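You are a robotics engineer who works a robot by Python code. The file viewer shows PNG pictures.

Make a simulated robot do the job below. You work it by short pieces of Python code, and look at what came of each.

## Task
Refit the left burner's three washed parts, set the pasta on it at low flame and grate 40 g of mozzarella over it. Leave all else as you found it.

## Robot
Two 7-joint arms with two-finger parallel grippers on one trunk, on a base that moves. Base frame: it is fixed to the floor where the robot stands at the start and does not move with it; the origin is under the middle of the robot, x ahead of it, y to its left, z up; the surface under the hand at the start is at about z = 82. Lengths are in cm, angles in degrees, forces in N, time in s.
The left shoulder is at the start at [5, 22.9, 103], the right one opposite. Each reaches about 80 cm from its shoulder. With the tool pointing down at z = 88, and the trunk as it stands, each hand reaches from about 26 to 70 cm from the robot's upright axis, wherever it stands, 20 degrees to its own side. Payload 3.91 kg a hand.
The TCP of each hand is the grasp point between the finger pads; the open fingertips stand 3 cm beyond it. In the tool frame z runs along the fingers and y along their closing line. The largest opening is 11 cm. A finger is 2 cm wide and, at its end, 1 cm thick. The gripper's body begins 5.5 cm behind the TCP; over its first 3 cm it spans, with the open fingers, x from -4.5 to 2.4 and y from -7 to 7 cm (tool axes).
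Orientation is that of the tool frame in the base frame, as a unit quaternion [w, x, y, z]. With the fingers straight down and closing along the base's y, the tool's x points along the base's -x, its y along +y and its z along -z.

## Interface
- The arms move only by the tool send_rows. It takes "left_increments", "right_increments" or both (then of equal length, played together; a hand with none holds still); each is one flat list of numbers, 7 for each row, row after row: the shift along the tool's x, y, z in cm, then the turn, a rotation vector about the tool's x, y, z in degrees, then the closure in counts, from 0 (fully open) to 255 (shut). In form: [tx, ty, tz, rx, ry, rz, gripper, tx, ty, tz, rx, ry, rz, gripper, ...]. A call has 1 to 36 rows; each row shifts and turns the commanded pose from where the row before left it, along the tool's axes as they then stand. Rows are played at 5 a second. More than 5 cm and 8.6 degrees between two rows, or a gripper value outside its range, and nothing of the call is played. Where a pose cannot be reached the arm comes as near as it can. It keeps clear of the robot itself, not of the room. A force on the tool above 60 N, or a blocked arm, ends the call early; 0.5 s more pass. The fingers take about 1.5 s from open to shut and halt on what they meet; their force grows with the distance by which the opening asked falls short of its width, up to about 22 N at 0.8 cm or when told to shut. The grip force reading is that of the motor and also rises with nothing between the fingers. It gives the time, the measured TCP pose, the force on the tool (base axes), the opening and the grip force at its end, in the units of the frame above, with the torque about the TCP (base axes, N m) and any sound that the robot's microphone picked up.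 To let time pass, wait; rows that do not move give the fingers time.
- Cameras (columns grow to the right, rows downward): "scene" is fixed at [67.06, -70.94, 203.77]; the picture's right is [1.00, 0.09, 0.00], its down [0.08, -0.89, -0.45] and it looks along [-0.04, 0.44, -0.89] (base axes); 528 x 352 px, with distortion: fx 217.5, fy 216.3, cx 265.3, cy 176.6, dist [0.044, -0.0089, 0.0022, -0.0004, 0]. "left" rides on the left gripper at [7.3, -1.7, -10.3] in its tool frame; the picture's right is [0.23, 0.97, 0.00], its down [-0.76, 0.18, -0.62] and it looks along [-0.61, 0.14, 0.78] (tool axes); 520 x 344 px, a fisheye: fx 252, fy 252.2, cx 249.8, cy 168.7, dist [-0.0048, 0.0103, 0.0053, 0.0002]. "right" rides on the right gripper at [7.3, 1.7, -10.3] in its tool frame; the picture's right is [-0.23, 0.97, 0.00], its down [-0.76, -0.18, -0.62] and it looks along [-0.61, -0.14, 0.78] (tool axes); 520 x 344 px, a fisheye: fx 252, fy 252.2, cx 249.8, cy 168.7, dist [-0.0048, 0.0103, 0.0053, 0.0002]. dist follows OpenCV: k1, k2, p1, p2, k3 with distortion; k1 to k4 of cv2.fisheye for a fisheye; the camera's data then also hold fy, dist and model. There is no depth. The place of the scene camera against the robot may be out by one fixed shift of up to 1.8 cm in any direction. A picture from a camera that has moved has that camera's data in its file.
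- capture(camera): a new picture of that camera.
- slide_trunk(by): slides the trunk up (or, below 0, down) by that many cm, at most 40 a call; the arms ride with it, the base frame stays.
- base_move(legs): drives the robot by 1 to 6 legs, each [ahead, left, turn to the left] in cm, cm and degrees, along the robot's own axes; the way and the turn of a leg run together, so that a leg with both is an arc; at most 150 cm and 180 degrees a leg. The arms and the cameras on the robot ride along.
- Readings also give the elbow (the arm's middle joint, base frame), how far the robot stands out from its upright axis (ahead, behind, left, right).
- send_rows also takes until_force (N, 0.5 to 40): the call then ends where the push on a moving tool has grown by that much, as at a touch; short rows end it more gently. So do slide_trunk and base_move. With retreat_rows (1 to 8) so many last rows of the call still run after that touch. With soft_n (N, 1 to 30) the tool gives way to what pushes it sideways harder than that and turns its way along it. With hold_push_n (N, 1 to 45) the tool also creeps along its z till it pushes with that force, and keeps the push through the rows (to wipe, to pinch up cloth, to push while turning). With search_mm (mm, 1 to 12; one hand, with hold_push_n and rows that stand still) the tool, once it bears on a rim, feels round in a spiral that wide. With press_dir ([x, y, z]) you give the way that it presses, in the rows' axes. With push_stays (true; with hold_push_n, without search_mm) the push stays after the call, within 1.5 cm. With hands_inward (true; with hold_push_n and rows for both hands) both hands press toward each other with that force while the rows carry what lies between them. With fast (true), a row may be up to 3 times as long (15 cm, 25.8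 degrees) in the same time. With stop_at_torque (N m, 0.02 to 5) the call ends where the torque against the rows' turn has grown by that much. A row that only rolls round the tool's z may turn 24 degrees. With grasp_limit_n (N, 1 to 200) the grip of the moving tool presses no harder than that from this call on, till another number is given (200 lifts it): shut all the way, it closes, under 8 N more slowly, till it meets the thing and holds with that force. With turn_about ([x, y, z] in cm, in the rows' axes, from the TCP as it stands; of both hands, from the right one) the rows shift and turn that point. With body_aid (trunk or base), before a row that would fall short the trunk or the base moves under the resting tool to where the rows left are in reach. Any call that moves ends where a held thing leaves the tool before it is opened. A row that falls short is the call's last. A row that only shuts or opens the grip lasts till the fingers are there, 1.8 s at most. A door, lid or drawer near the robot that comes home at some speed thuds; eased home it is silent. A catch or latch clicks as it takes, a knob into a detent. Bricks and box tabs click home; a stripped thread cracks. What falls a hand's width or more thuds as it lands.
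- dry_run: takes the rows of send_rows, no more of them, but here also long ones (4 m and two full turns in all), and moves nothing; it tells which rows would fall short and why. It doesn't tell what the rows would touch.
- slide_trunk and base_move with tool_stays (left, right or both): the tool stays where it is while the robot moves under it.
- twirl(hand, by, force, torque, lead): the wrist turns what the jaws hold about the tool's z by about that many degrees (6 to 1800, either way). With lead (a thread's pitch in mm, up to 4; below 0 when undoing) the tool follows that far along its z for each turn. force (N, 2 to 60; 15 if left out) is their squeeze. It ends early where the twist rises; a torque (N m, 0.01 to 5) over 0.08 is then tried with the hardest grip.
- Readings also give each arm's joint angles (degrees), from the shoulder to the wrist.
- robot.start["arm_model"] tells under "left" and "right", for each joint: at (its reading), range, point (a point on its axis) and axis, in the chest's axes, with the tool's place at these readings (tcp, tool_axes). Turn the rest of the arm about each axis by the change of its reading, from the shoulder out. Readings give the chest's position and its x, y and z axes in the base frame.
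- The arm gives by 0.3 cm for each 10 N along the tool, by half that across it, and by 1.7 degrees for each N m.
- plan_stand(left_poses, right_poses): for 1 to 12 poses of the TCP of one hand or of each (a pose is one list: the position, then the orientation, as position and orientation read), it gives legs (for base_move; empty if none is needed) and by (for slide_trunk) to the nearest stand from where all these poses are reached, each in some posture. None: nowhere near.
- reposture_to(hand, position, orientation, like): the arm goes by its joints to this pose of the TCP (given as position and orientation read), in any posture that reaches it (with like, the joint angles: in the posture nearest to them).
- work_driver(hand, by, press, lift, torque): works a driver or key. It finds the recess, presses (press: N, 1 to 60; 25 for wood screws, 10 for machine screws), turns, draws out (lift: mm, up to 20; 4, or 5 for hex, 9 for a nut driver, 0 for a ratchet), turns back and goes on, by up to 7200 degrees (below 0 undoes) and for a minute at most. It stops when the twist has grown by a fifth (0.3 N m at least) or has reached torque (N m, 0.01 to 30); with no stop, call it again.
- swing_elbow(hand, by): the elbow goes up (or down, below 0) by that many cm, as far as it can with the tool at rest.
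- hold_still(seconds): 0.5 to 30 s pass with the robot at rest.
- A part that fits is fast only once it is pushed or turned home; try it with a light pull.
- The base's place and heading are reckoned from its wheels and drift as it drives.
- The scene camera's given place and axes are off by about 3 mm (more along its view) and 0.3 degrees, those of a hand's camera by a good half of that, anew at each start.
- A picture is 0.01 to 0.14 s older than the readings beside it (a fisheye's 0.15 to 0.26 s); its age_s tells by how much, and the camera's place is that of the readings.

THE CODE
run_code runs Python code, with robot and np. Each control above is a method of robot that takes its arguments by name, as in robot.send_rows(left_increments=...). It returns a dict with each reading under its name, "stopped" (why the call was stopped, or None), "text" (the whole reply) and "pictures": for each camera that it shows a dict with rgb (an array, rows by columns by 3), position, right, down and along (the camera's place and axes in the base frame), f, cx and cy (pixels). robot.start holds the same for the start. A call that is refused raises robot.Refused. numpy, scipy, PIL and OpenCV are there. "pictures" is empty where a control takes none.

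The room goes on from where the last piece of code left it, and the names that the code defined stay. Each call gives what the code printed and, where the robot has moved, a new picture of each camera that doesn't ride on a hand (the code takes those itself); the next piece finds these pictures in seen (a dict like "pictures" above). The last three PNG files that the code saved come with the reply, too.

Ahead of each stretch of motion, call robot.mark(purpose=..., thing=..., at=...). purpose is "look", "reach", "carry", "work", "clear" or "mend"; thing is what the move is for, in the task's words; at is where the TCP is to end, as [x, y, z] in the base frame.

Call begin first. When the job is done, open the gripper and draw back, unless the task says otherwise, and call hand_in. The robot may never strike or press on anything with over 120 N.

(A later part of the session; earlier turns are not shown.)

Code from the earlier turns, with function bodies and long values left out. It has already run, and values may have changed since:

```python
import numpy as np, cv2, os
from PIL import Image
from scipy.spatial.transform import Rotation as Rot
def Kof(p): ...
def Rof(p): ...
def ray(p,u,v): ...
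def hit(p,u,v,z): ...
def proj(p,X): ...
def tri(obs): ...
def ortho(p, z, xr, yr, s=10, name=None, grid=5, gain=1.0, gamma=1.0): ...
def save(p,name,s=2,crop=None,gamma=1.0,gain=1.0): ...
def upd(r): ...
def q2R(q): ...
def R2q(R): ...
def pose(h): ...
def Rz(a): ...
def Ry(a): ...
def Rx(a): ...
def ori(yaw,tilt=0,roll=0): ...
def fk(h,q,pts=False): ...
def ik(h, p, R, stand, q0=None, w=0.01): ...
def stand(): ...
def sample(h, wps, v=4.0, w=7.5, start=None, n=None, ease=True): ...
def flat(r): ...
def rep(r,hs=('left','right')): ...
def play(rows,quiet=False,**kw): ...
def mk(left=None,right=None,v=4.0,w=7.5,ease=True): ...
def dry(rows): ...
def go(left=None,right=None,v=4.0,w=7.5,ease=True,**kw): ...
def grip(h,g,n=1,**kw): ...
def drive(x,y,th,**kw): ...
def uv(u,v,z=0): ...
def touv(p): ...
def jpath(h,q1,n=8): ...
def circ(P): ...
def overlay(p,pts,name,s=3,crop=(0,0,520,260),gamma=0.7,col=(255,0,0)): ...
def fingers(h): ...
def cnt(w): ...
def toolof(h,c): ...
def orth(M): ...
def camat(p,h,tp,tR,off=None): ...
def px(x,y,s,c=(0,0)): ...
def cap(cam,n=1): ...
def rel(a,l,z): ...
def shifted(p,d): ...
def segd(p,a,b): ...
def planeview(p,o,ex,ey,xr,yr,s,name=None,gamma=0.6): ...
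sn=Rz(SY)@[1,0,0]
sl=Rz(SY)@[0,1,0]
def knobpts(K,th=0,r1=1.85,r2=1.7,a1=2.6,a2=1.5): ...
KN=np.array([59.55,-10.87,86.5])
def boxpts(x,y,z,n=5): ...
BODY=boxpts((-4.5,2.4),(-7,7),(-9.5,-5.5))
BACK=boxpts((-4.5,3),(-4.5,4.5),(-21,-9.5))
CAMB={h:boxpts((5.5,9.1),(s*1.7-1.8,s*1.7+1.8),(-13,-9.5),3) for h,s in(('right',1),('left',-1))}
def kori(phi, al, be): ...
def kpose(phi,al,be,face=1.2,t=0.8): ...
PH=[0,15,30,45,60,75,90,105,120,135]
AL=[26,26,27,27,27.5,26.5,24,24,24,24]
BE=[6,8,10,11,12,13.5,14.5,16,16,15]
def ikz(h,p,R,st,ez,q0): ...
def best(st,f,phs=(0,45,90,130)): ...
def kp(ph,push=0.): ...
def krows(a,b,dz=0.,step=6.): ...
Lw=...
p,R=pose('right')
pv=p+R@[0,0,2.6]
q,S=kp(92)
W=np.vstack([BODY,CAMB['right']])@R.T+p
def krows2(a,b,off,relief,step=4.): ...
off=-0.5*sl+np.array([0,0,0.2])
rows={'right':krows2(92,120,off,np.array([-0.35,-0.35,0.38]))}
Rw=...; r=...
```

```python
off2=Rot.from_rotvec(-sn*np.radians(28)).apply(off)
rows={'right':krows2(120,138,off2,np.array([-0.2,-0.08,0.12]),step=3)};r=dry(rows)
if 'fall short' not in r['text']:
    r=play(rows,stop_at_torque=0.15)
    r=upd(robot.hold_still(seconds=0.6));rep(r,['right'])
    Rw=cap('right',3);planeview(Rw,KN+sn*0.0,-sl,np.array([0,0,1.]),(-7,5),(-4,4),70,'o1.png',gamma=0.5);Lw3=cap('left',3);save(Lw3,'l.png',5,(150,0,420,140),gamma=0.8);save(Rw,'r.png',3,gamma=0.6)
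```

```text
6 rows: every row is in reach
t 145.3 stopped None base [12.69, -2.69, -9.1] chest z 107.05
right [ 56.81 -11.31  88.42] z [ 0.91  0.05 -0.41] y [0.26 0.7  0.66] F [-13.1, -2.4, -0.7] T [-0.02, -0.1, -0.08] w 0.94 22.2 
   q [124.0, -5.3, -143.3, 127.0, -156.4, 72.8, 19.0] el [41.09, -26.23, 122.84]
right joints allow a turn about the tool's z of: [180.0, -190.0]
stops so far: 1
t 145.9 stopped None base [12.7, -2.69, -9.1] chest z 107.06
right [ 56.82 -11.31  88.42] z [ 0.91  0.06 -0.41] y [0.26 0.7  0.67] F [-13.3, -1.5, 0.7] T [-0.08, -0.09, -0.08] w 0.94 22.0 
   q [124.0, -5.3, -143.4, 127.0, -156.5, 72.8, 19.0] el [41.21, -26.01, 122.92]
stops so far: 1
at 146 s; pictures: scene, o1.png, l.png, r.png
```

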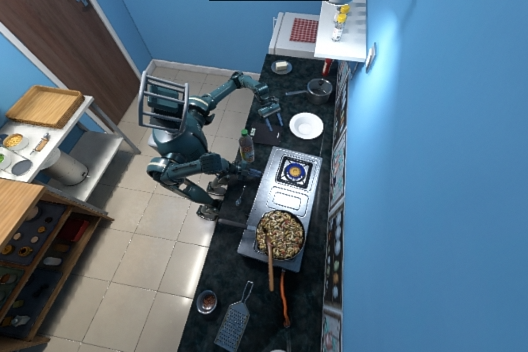

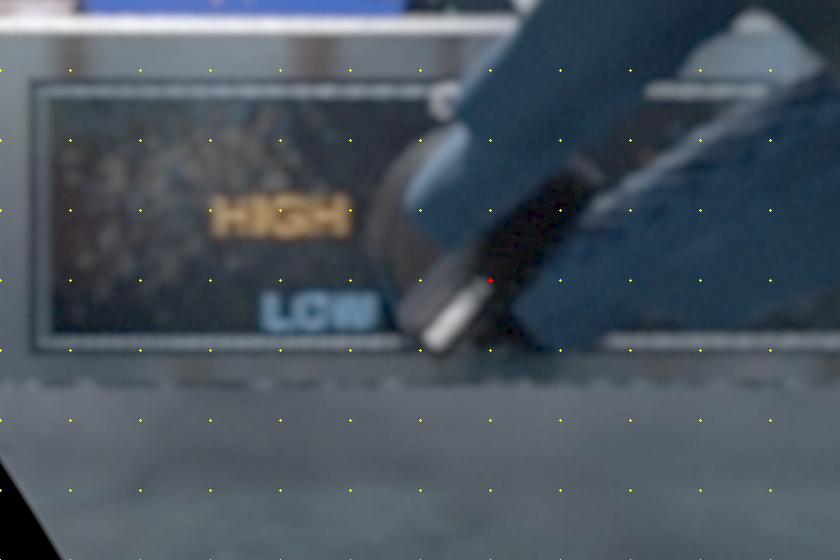

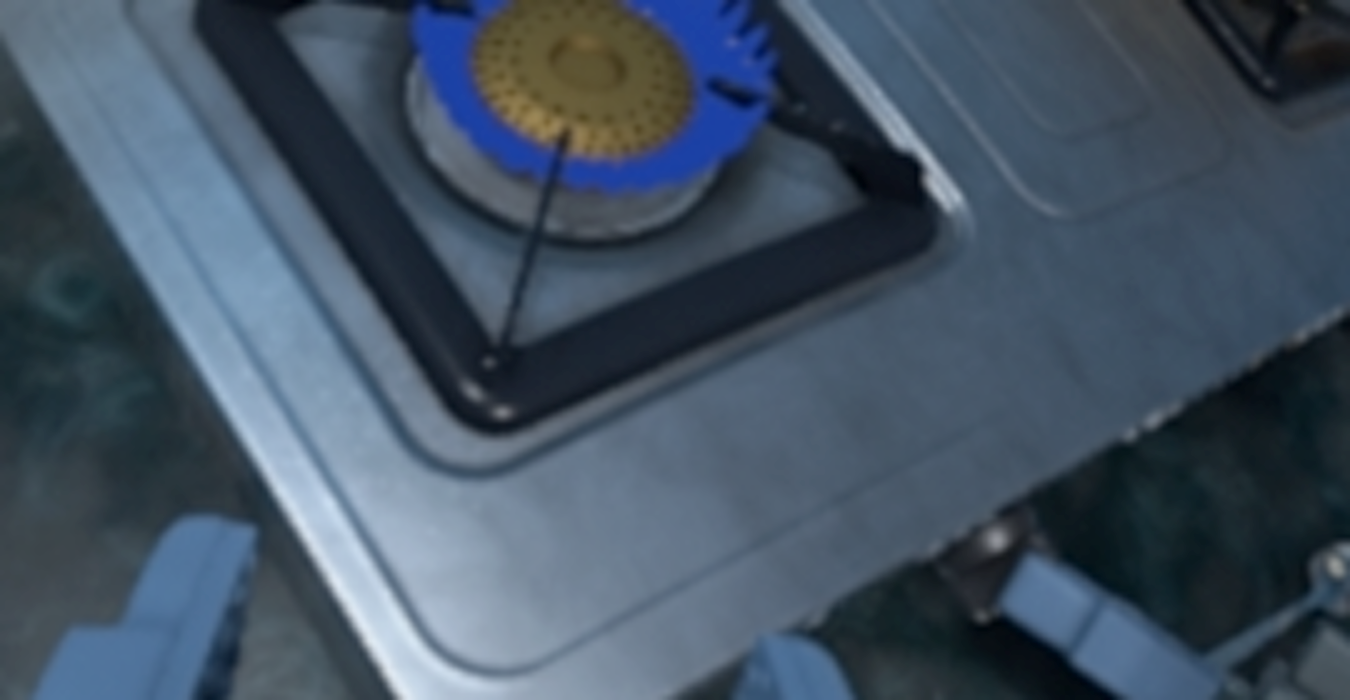

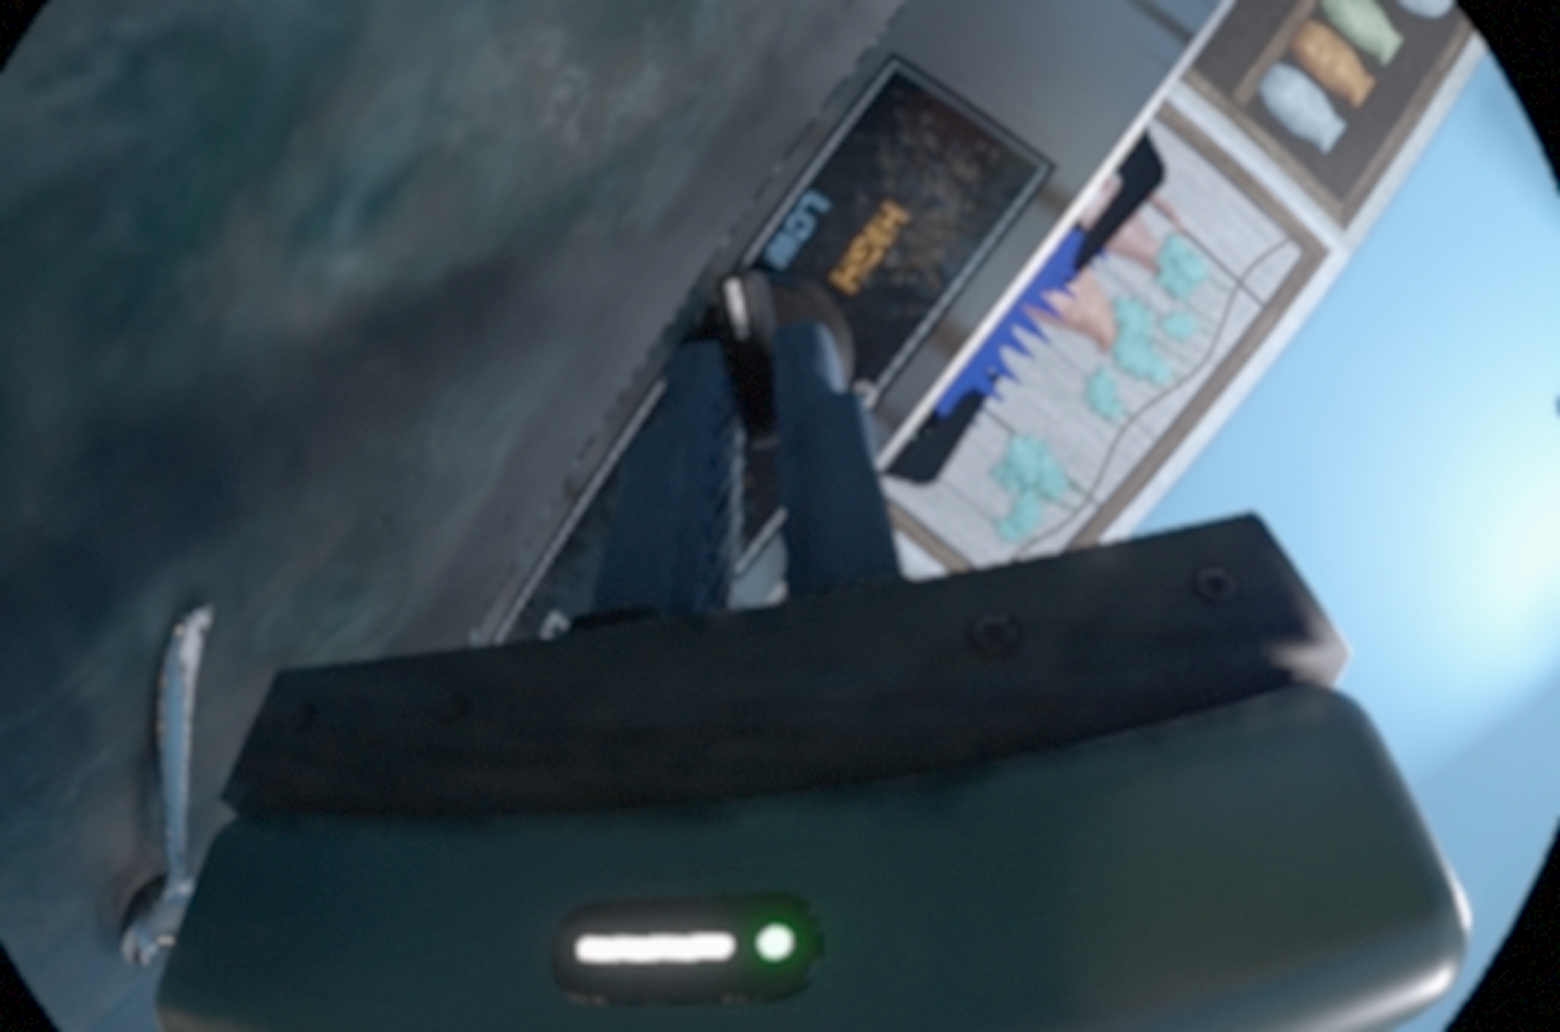

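```python
PH=[0,15,30,45,60,75,90,105,120,135,138,150,165,180,195];AL=[26,26,27,27,27.5,26.5,24,24,24,24,24,26,28,28,28];BE=[6,8,10,11,12,13.5,14.5,16,16,15,15,13,11,9,9]
for ph in(138,150,165,180,190):
    p,R=kp(ph);W=np.vstack([BODY,BACK,CAMB['right']])@R.T+p+[-0.4,-0.4,0.6];print(ph,W[W[:,2].argmin()],np.linalg.norm(W[:,:2]-[50.5,3.2],axis=1).min())
off3=Rot.from_rotvec(-sn*np.radians(46)).apply(off)
rows={'right':krows2(138,186,off3,np.array([-0.2,0,0.]),step=3)};r=dry(rows)
if 'fall short' not in r['text']:
    r=play(rows,stop_at_torque=0.15)
    r=upd(robot.hold_still(seconds=0.6));rep(r,['right'])
    Rw=cap('right',3);planeview(Rw,KN+sn*0.0,-sl,np.array([0,0,1.]),(-7,5),(-4,4),70,'o1.png',gamma=0.5);Lw4=cap('left',3);save(Lw4,'l.png',5,(150,0,420,140),gamma=0.8);save(Rw,'r.png',3,gamma=0.6)
```

```text
138 [ 49.51 -14.99  84.24] 7.5262955951352
150 [ 49.76 -16.08  85.36] 7.627249076673514
165 [44.73 -8.64 85.07] 7.065301677061899
180 [ 44.44 -10.77  84.75] 7.117944788605527
190 [44.21 -8.94 84.3 ] 6.3778480030385
16 rows: every row is in reach
t 148.1 stopped stopped in row 9 (right hand): the torque grew by the amount asked; the commanded pose is now the measured one base [12.71, -2.69, -9.0] chest z 107.04
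right [ 56.86 -11.08  88.59] z [ 0.88 -0.01 -0.47] y [0.19 0.92 0.34] F [-2.6, -0.4, 1.7] T [0.2, 0.02, -0.05] w 0.85 22.1 
   q [124.8, -5.0, -139.9, 125.5, -148.2, 70.7, -8.6] el [40.35, -26.45, 123.13]
right joints allow a turn about the tool's z of: [220.0, -170.0]
heard: click
stops so far: 1
stopped in row 9 (right hand): the torque grew by the amount asked; the commanded pose is now the measured one
t 148.7 stopped None base [12.7, -2.69, -9.1] chest z 107.04
right [ 56.86 -11.08  88.59] z [ 0.88 -0.01 -0.47] y [0.19 0.92 0.34] F [-3.1, -0.3, 2.1] T [0.19, -0.01, -0.08] w 0.85 21.9 
   q [124.8, -5.0, -139.9, 125.5, -148.2, 70.7, -8.6] el [40.35, -26.45, 123.13]
stops so far: 1
at 149 s; pictures: scene, o1.png, l.png, r.png
```

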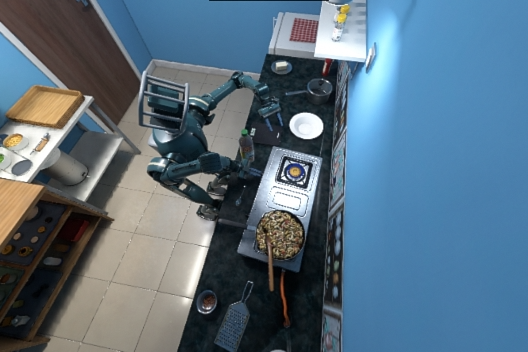

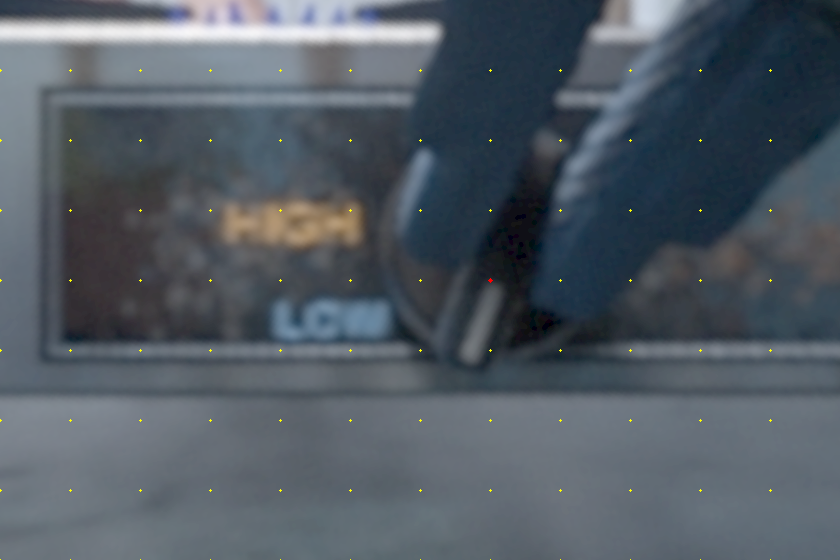

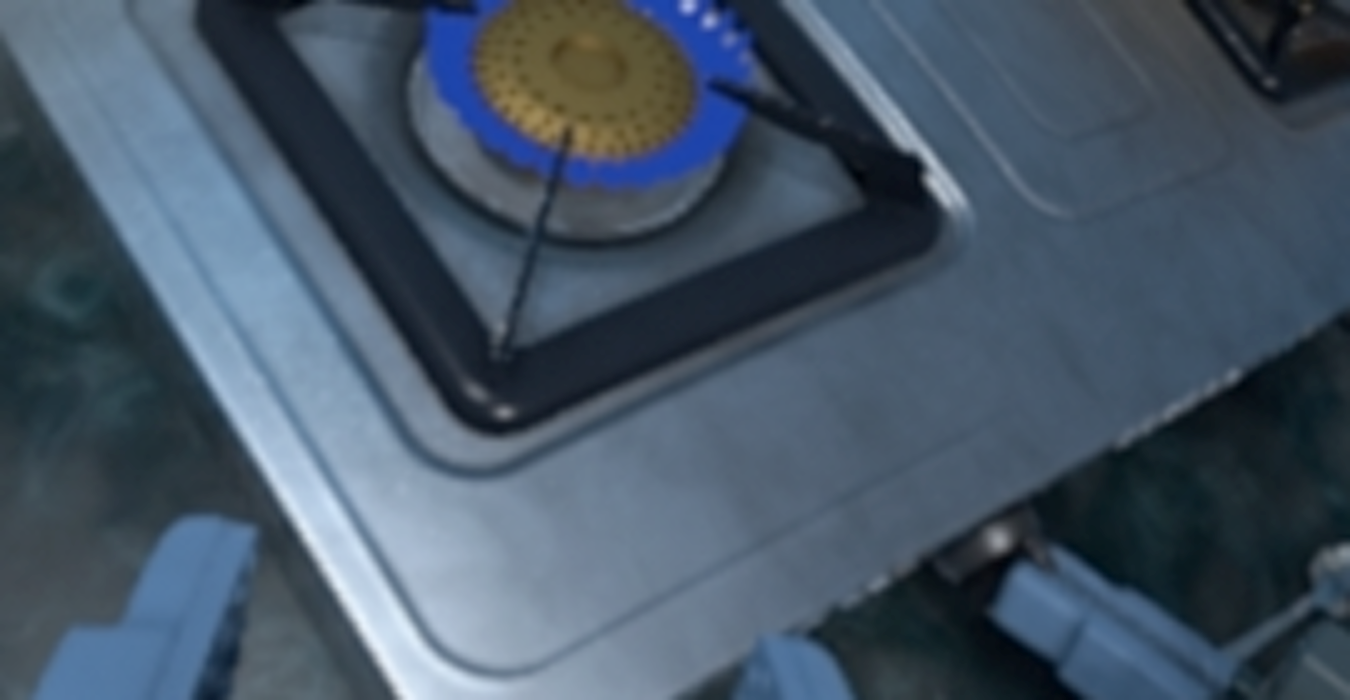

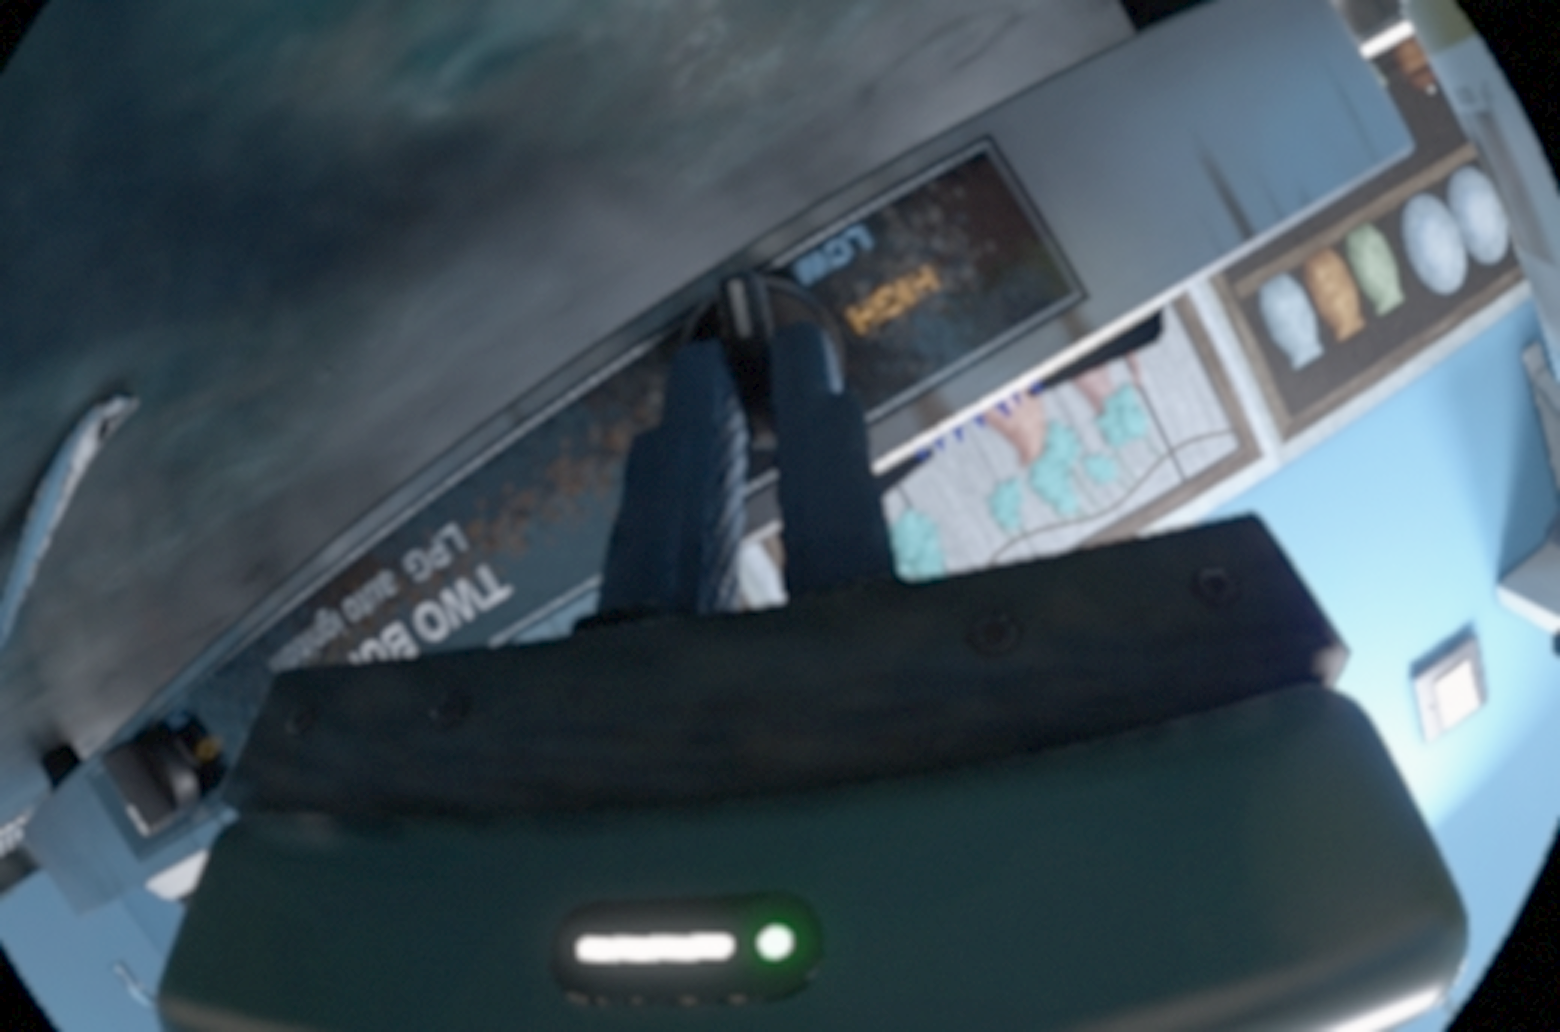

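```python
p,R=pose('right')
robot.mark(purpose='clear',thing="left burner's knob",at=flat(p-R[:,2]*4.5))
r=grip('right',cnt(2.2),quiet=True)
wps=[(p-R[:,2]*4.5,R,cnt(2.6)),(np.array([51,-21,99.]),ori(0,60,-108),cnt(3.5)),(np.array([51,-35,106.]),ori(-4,54,-45),cnt(4.5)),(np.array([51.5,-45.4,106.]),ori(-6,50),cnt(5))]
rows=mk(right=wps,v=3.5);r=dry(rows)
robot.mark(purpose='reach',thing="pasta pan's handle",at=[55,-45.8,100.5])
if 'fall short' not in r['text']:
    r=play(rows);r=upd(robot.hold_still(seconds=0.5))
    Rx_=cap('right',5);save(Rx_,'r.png',3,(0,0,520,260),gamma=0.6);Lx=cap('left',5);save(Lx,'l.png',3,(0,0,520,260),gamma=0.6)
```

```text
25 rows: right hand would fall short: row 7, 8, 9 (row 7: joint 4 at its end (1 is at the shoulder); short by 1.2 cm and 4.0 degrees; another posture of the arm reaches the last pose; with body_aid the robot looks for a place from which the rows are in reach)
at 150 s; pictures: scene
```

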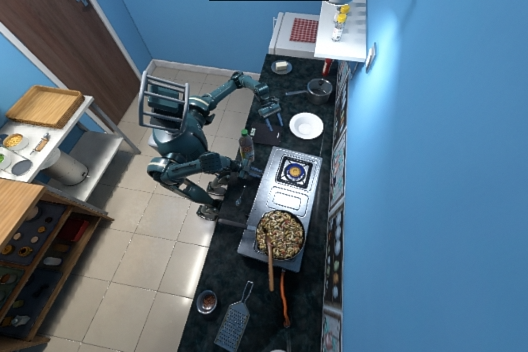

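```python
p,R=pose('right')
wps=[(p-R[:,2]*2.5+[0,0,0.6],R,cnt(2.6)),(np.array([55.5,-20,99.]),ori(-2,50,-115),cnt(3.5)),(np.array([55,-34,107.]),ori(-5,46,-48),cnt(4.5)),(np.array([53.5,-45.6,106.]),ori(-6,46),cnt(5))]
rows=mk(right=wps,v=3.5);r=dry(rows)
if 'fall short' not in r['text']:
    r=play(rows);r=upd(robot.hold_still(seconds=0.5))
    Rx_=cap('right',5);save(Rx_,'r.png',3,(0,0,520,260),gamma=0.6);Lx=cap('left',5);save(Lx,'l.png',3,(0,0,520,260),gamma=0.6)
```

```text
25 rows: every row is in reach
t 155.1 stopped None base [12.7, -2.69, -9.1] chest z 107.04
right [ 53.62 -45.64 105.81] z [ 0.71 -0.07 -0.7 ] y [-0.1  -0.99 -0.  ] F [0.3, 0.6, -0.1] T [0.0, -0.01, 0.02] w 4.95 0.1 
   q [139.6, 82.3, -118.5, 120.3, -100.4, 67.0, 37.2] el [13.81, -57.11, 110.75]
right joints allow a turn about the tool's z of: [130.0, -210.0]
stops so far: 1
at 156 s; pictures: scene, r.png, l.png
```

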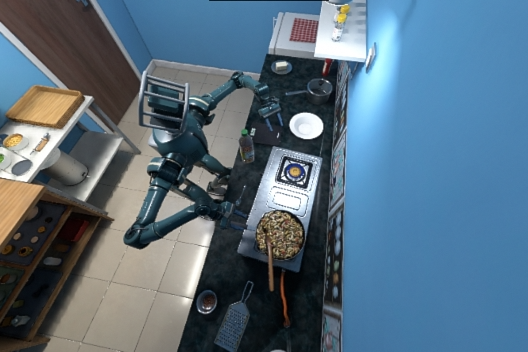

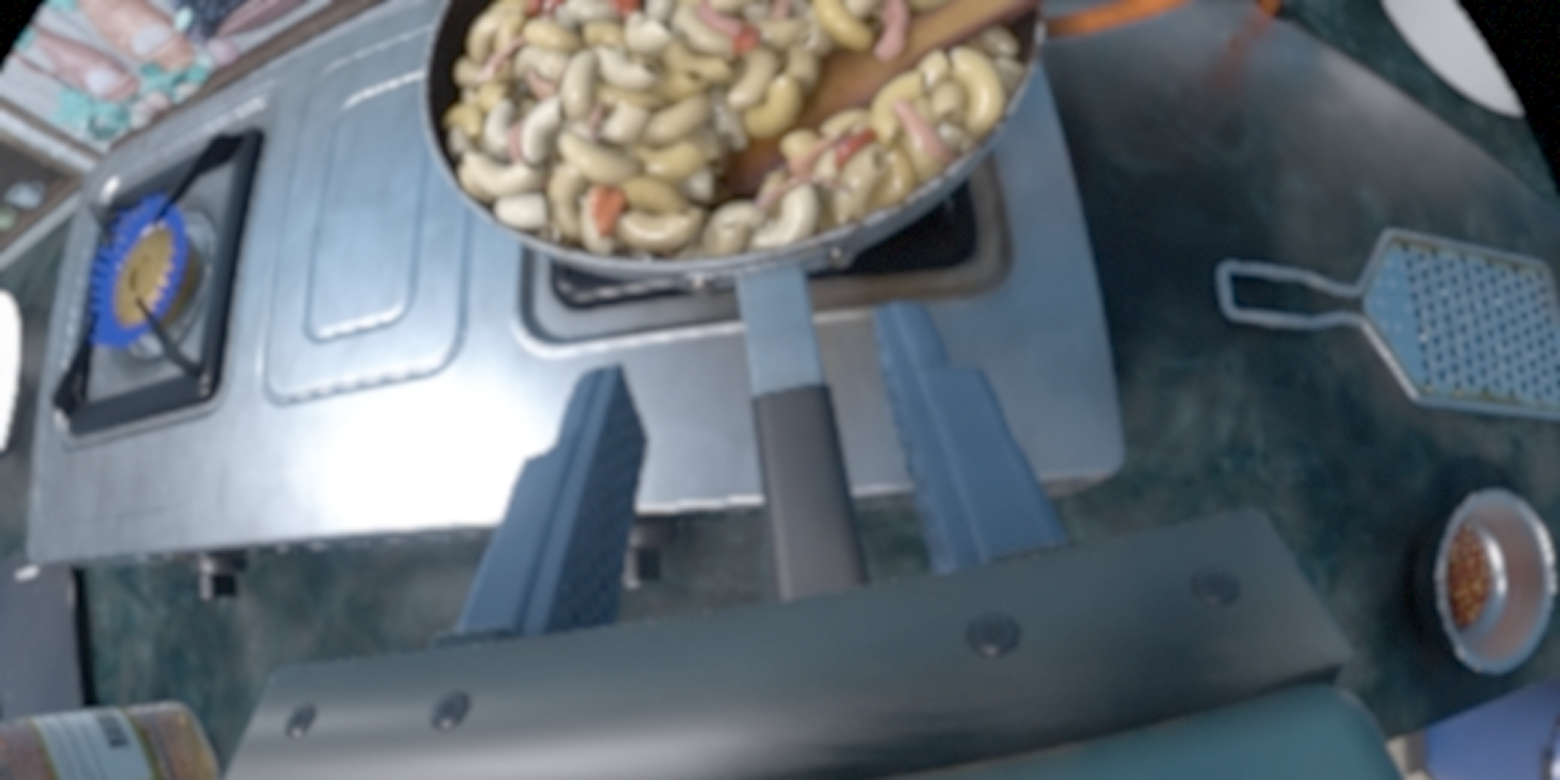

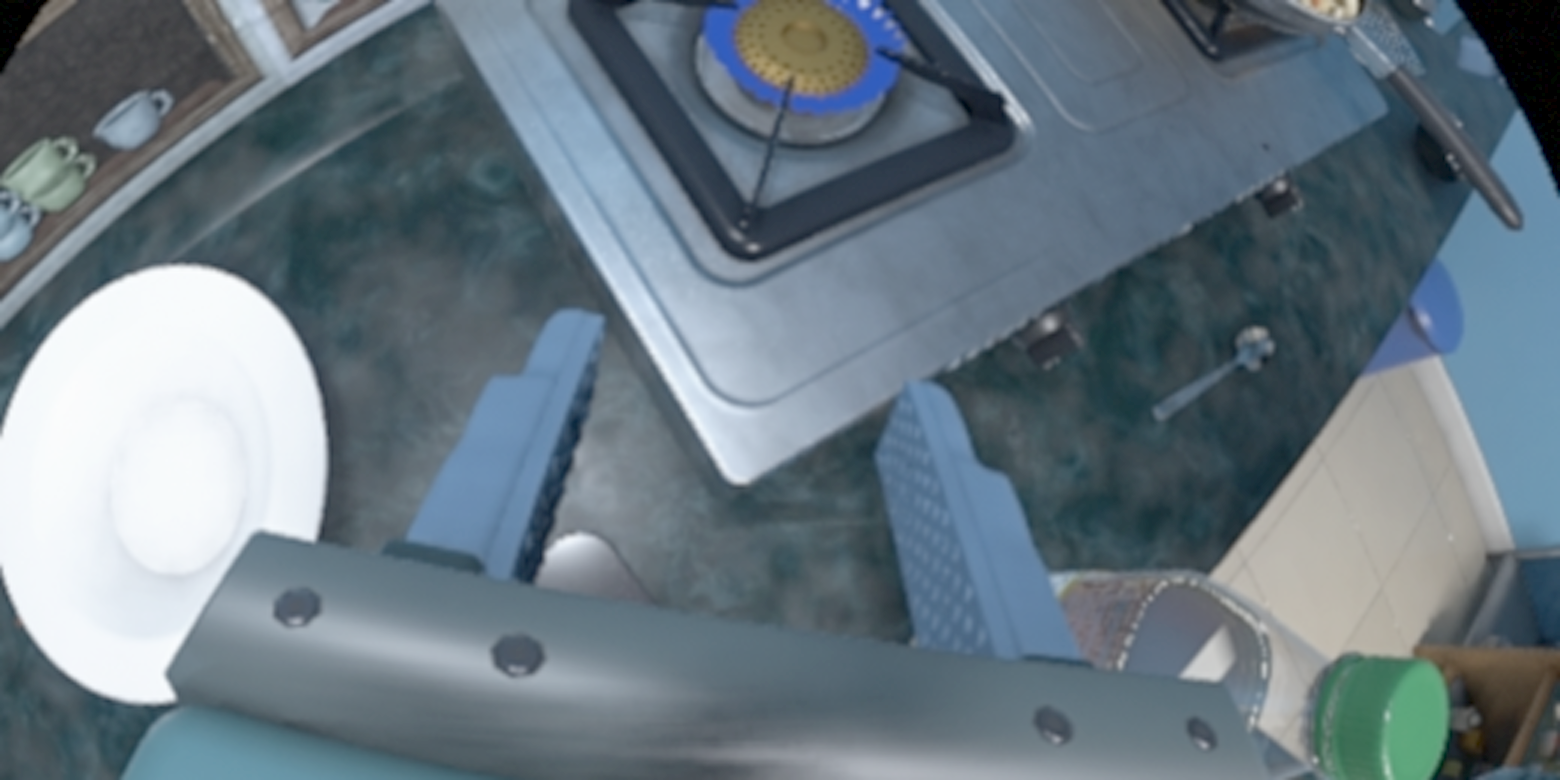

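```python
Lx=cap('left',8)
save(Lx,'l.png',16,(425,0,520,85),gamma=0.55)
j=tri([(Rx_,*px(754,397,3)),(Lx,*px(1388,76,3))]);print('joint left corner',j)
print('joint right corner',tri([(Rx_,*px(828,384,3)),(Lx,*px(1400,64,3))]))
print('root',tri([(Rx_,*px(738,276,3)),(Lx,*px(1350,36,3))]))
for z in(97.5,98,98.5,99): print(z,hit(Rx_,*px(754,397,3),z),hit(Rx_,*px(828,384,3),z),hit(Rx_,*px(783,598,3),z+0.7),hit(Rx_,*px(866,585,3),z+0.7))
for z in(97.8,98.3,98.8):print(circ([hit(Rx_,*px(u,v,3),z) for u,v in[(425,90),(440,15),(460,195),(560,255),(700,272),(850,232),(980,155),(1043,40)]]))
hd=Rz(-7)@[1,0,0]
planeview(Lx,np.array([55,-45.0,98.]),-hd,np.array([0,0,1.]),(-12,16),(-6,6),45,'o1.png',gamma=0.55)
planeview(Rx_,np.array([55,-46.0,98.5]),Rz(-7)@[0,-1,0],hd,(-6,6),(-8,10),45,'o2.png',gamma=0.55)
```

```text
joint left corner (array([ 57.1 , -45.1 ,  97.15]), [array([0.1, 2.5]), array([-0.3, -1. ])])
joint right corner (array([ 56.85, -47.29,  97.67]), [array([0. , 0.7]), array([-0.1, -0.2])])
root (array([ 61.05, -45.56,  96.58]), [array([0.2, 3.9]), array([-0.4, -1.7])])
97.5 [ 57.21 -45.18  97.5 ] [ 56.96 -47.3   97.5 ] [ 51.51 -44.58  98.2 ] [ 51.26 -46.78  98.2 ]
98 [ 57.06 -45.23  98.  ] [ 56.81 -47.29  98.  ] [ 51.5  -44.64  98.7 ] [ 51.26 -46.79  98.7 ]
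98.5 [ 56.91 -45.27  98.5 ] [ 56.67 -47.29  98.5 ] [ 51.49 -44.7   99.2 ] [ 51.25 -46.79  99.2 ]
99 [ 56.76 -45.31  99.  ] [ 56.53 -47.28  99.  ] [ 51.48 -44.76  99.7 ] [ 51.25 -46.8   99.7 ]
(array([ 72.9 , -47.89]), np.float64(11.8751137593727), np.float64(0.09361980766593447))
(array([ 72.36, -47.87]), np.float64(11.58267450327464), np.float64(0.09131430495979487))
(array([ 71.83, -47.84]), np.float64(11.29023524717697), np.float64(0.08900880225345986))
at 156 s; pictures: l.png, o1.png, o2.png
```

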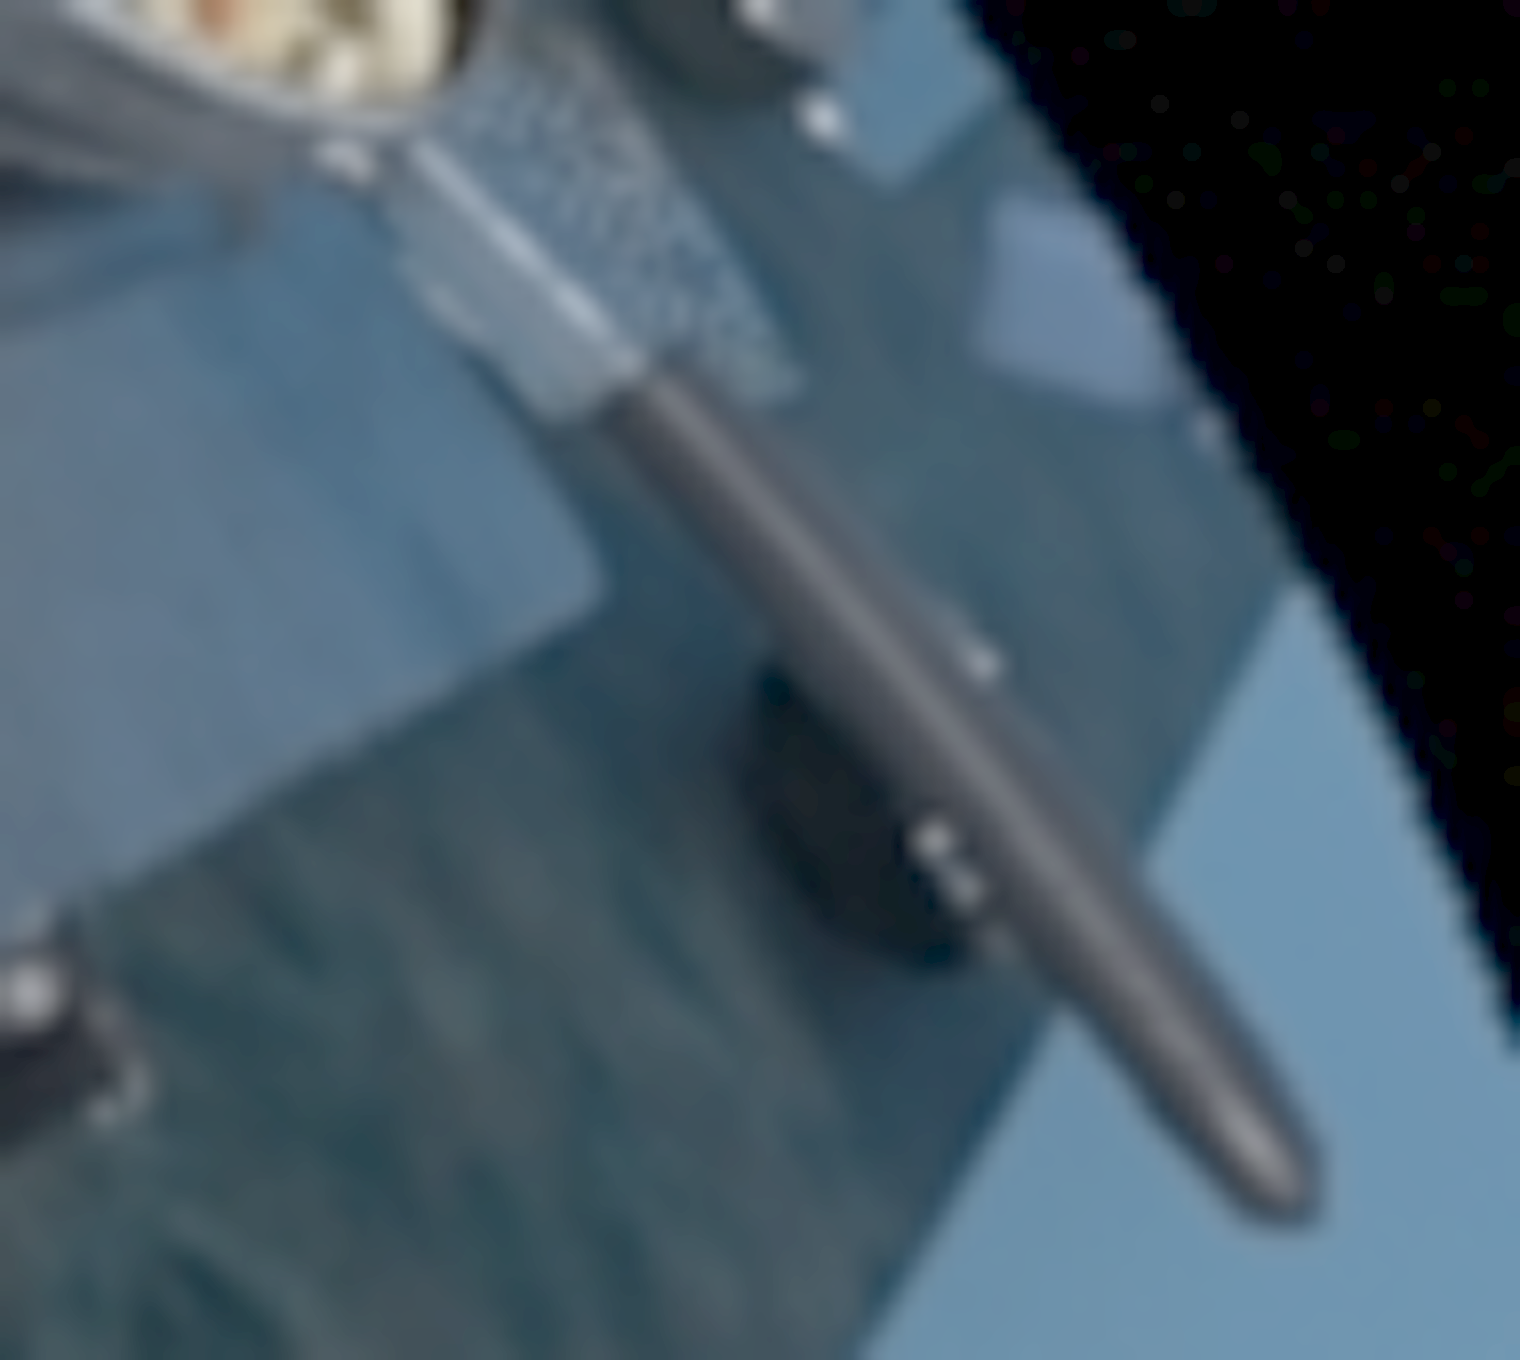

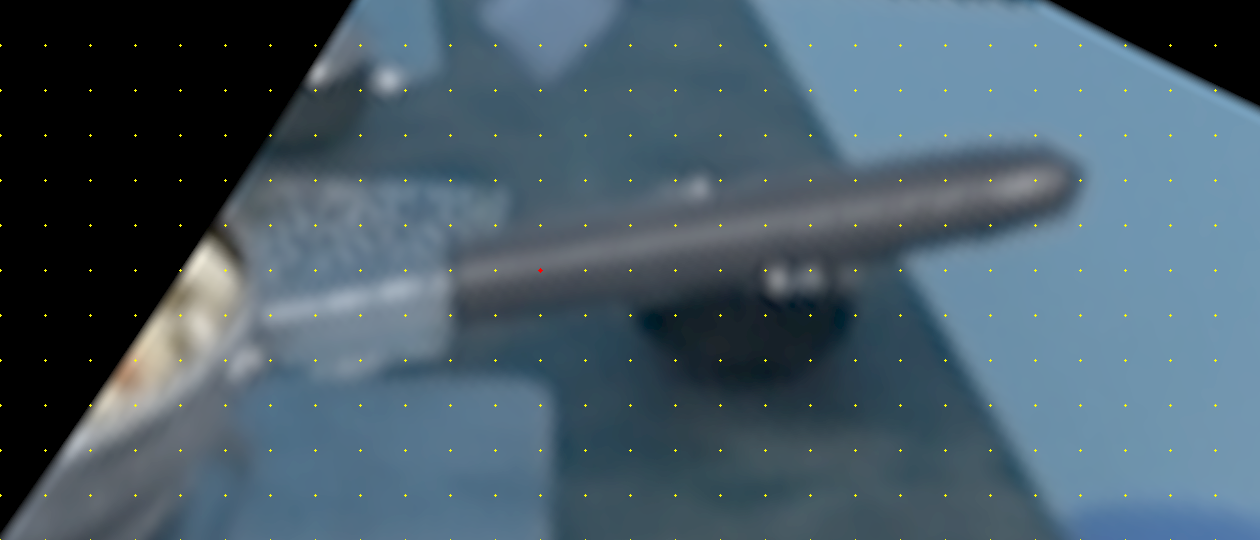

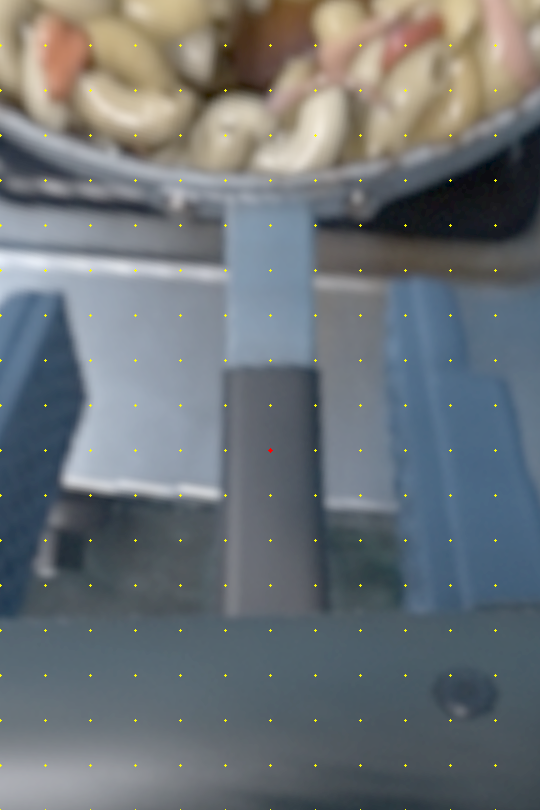

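```python
pw=np.array([56.97,-11.61,87.97]);zz=np.array([0.92,0.03,-0.4]);yy=np.array([0.4,-0.05,0.91]);Rww=orth(np.c_[np.cross(yy,zz),yy,zz])
a=planeview(Lw,pw+Rww[:,1]*6.5,-Rww[:,2],Rww[:,0],(-4,22),(-9,10),45,gamma=0.5)
b=planeview(Lw,pw,-Rww[:,2],Rww[:,0],(-4,22),(-9,10),45,gamma=0.5)
Image.fromarray(np.vstack([a,b])).save('o1.png')
save(Lw,'l.png',6,(320,40,520,230),gamma=0.5)
save(cap('scene',4),'s.png',14,(190,170,270,250),gamma=0.6)
```

```text
at 156 s; pictures: o1.png, l.png, s.png
```

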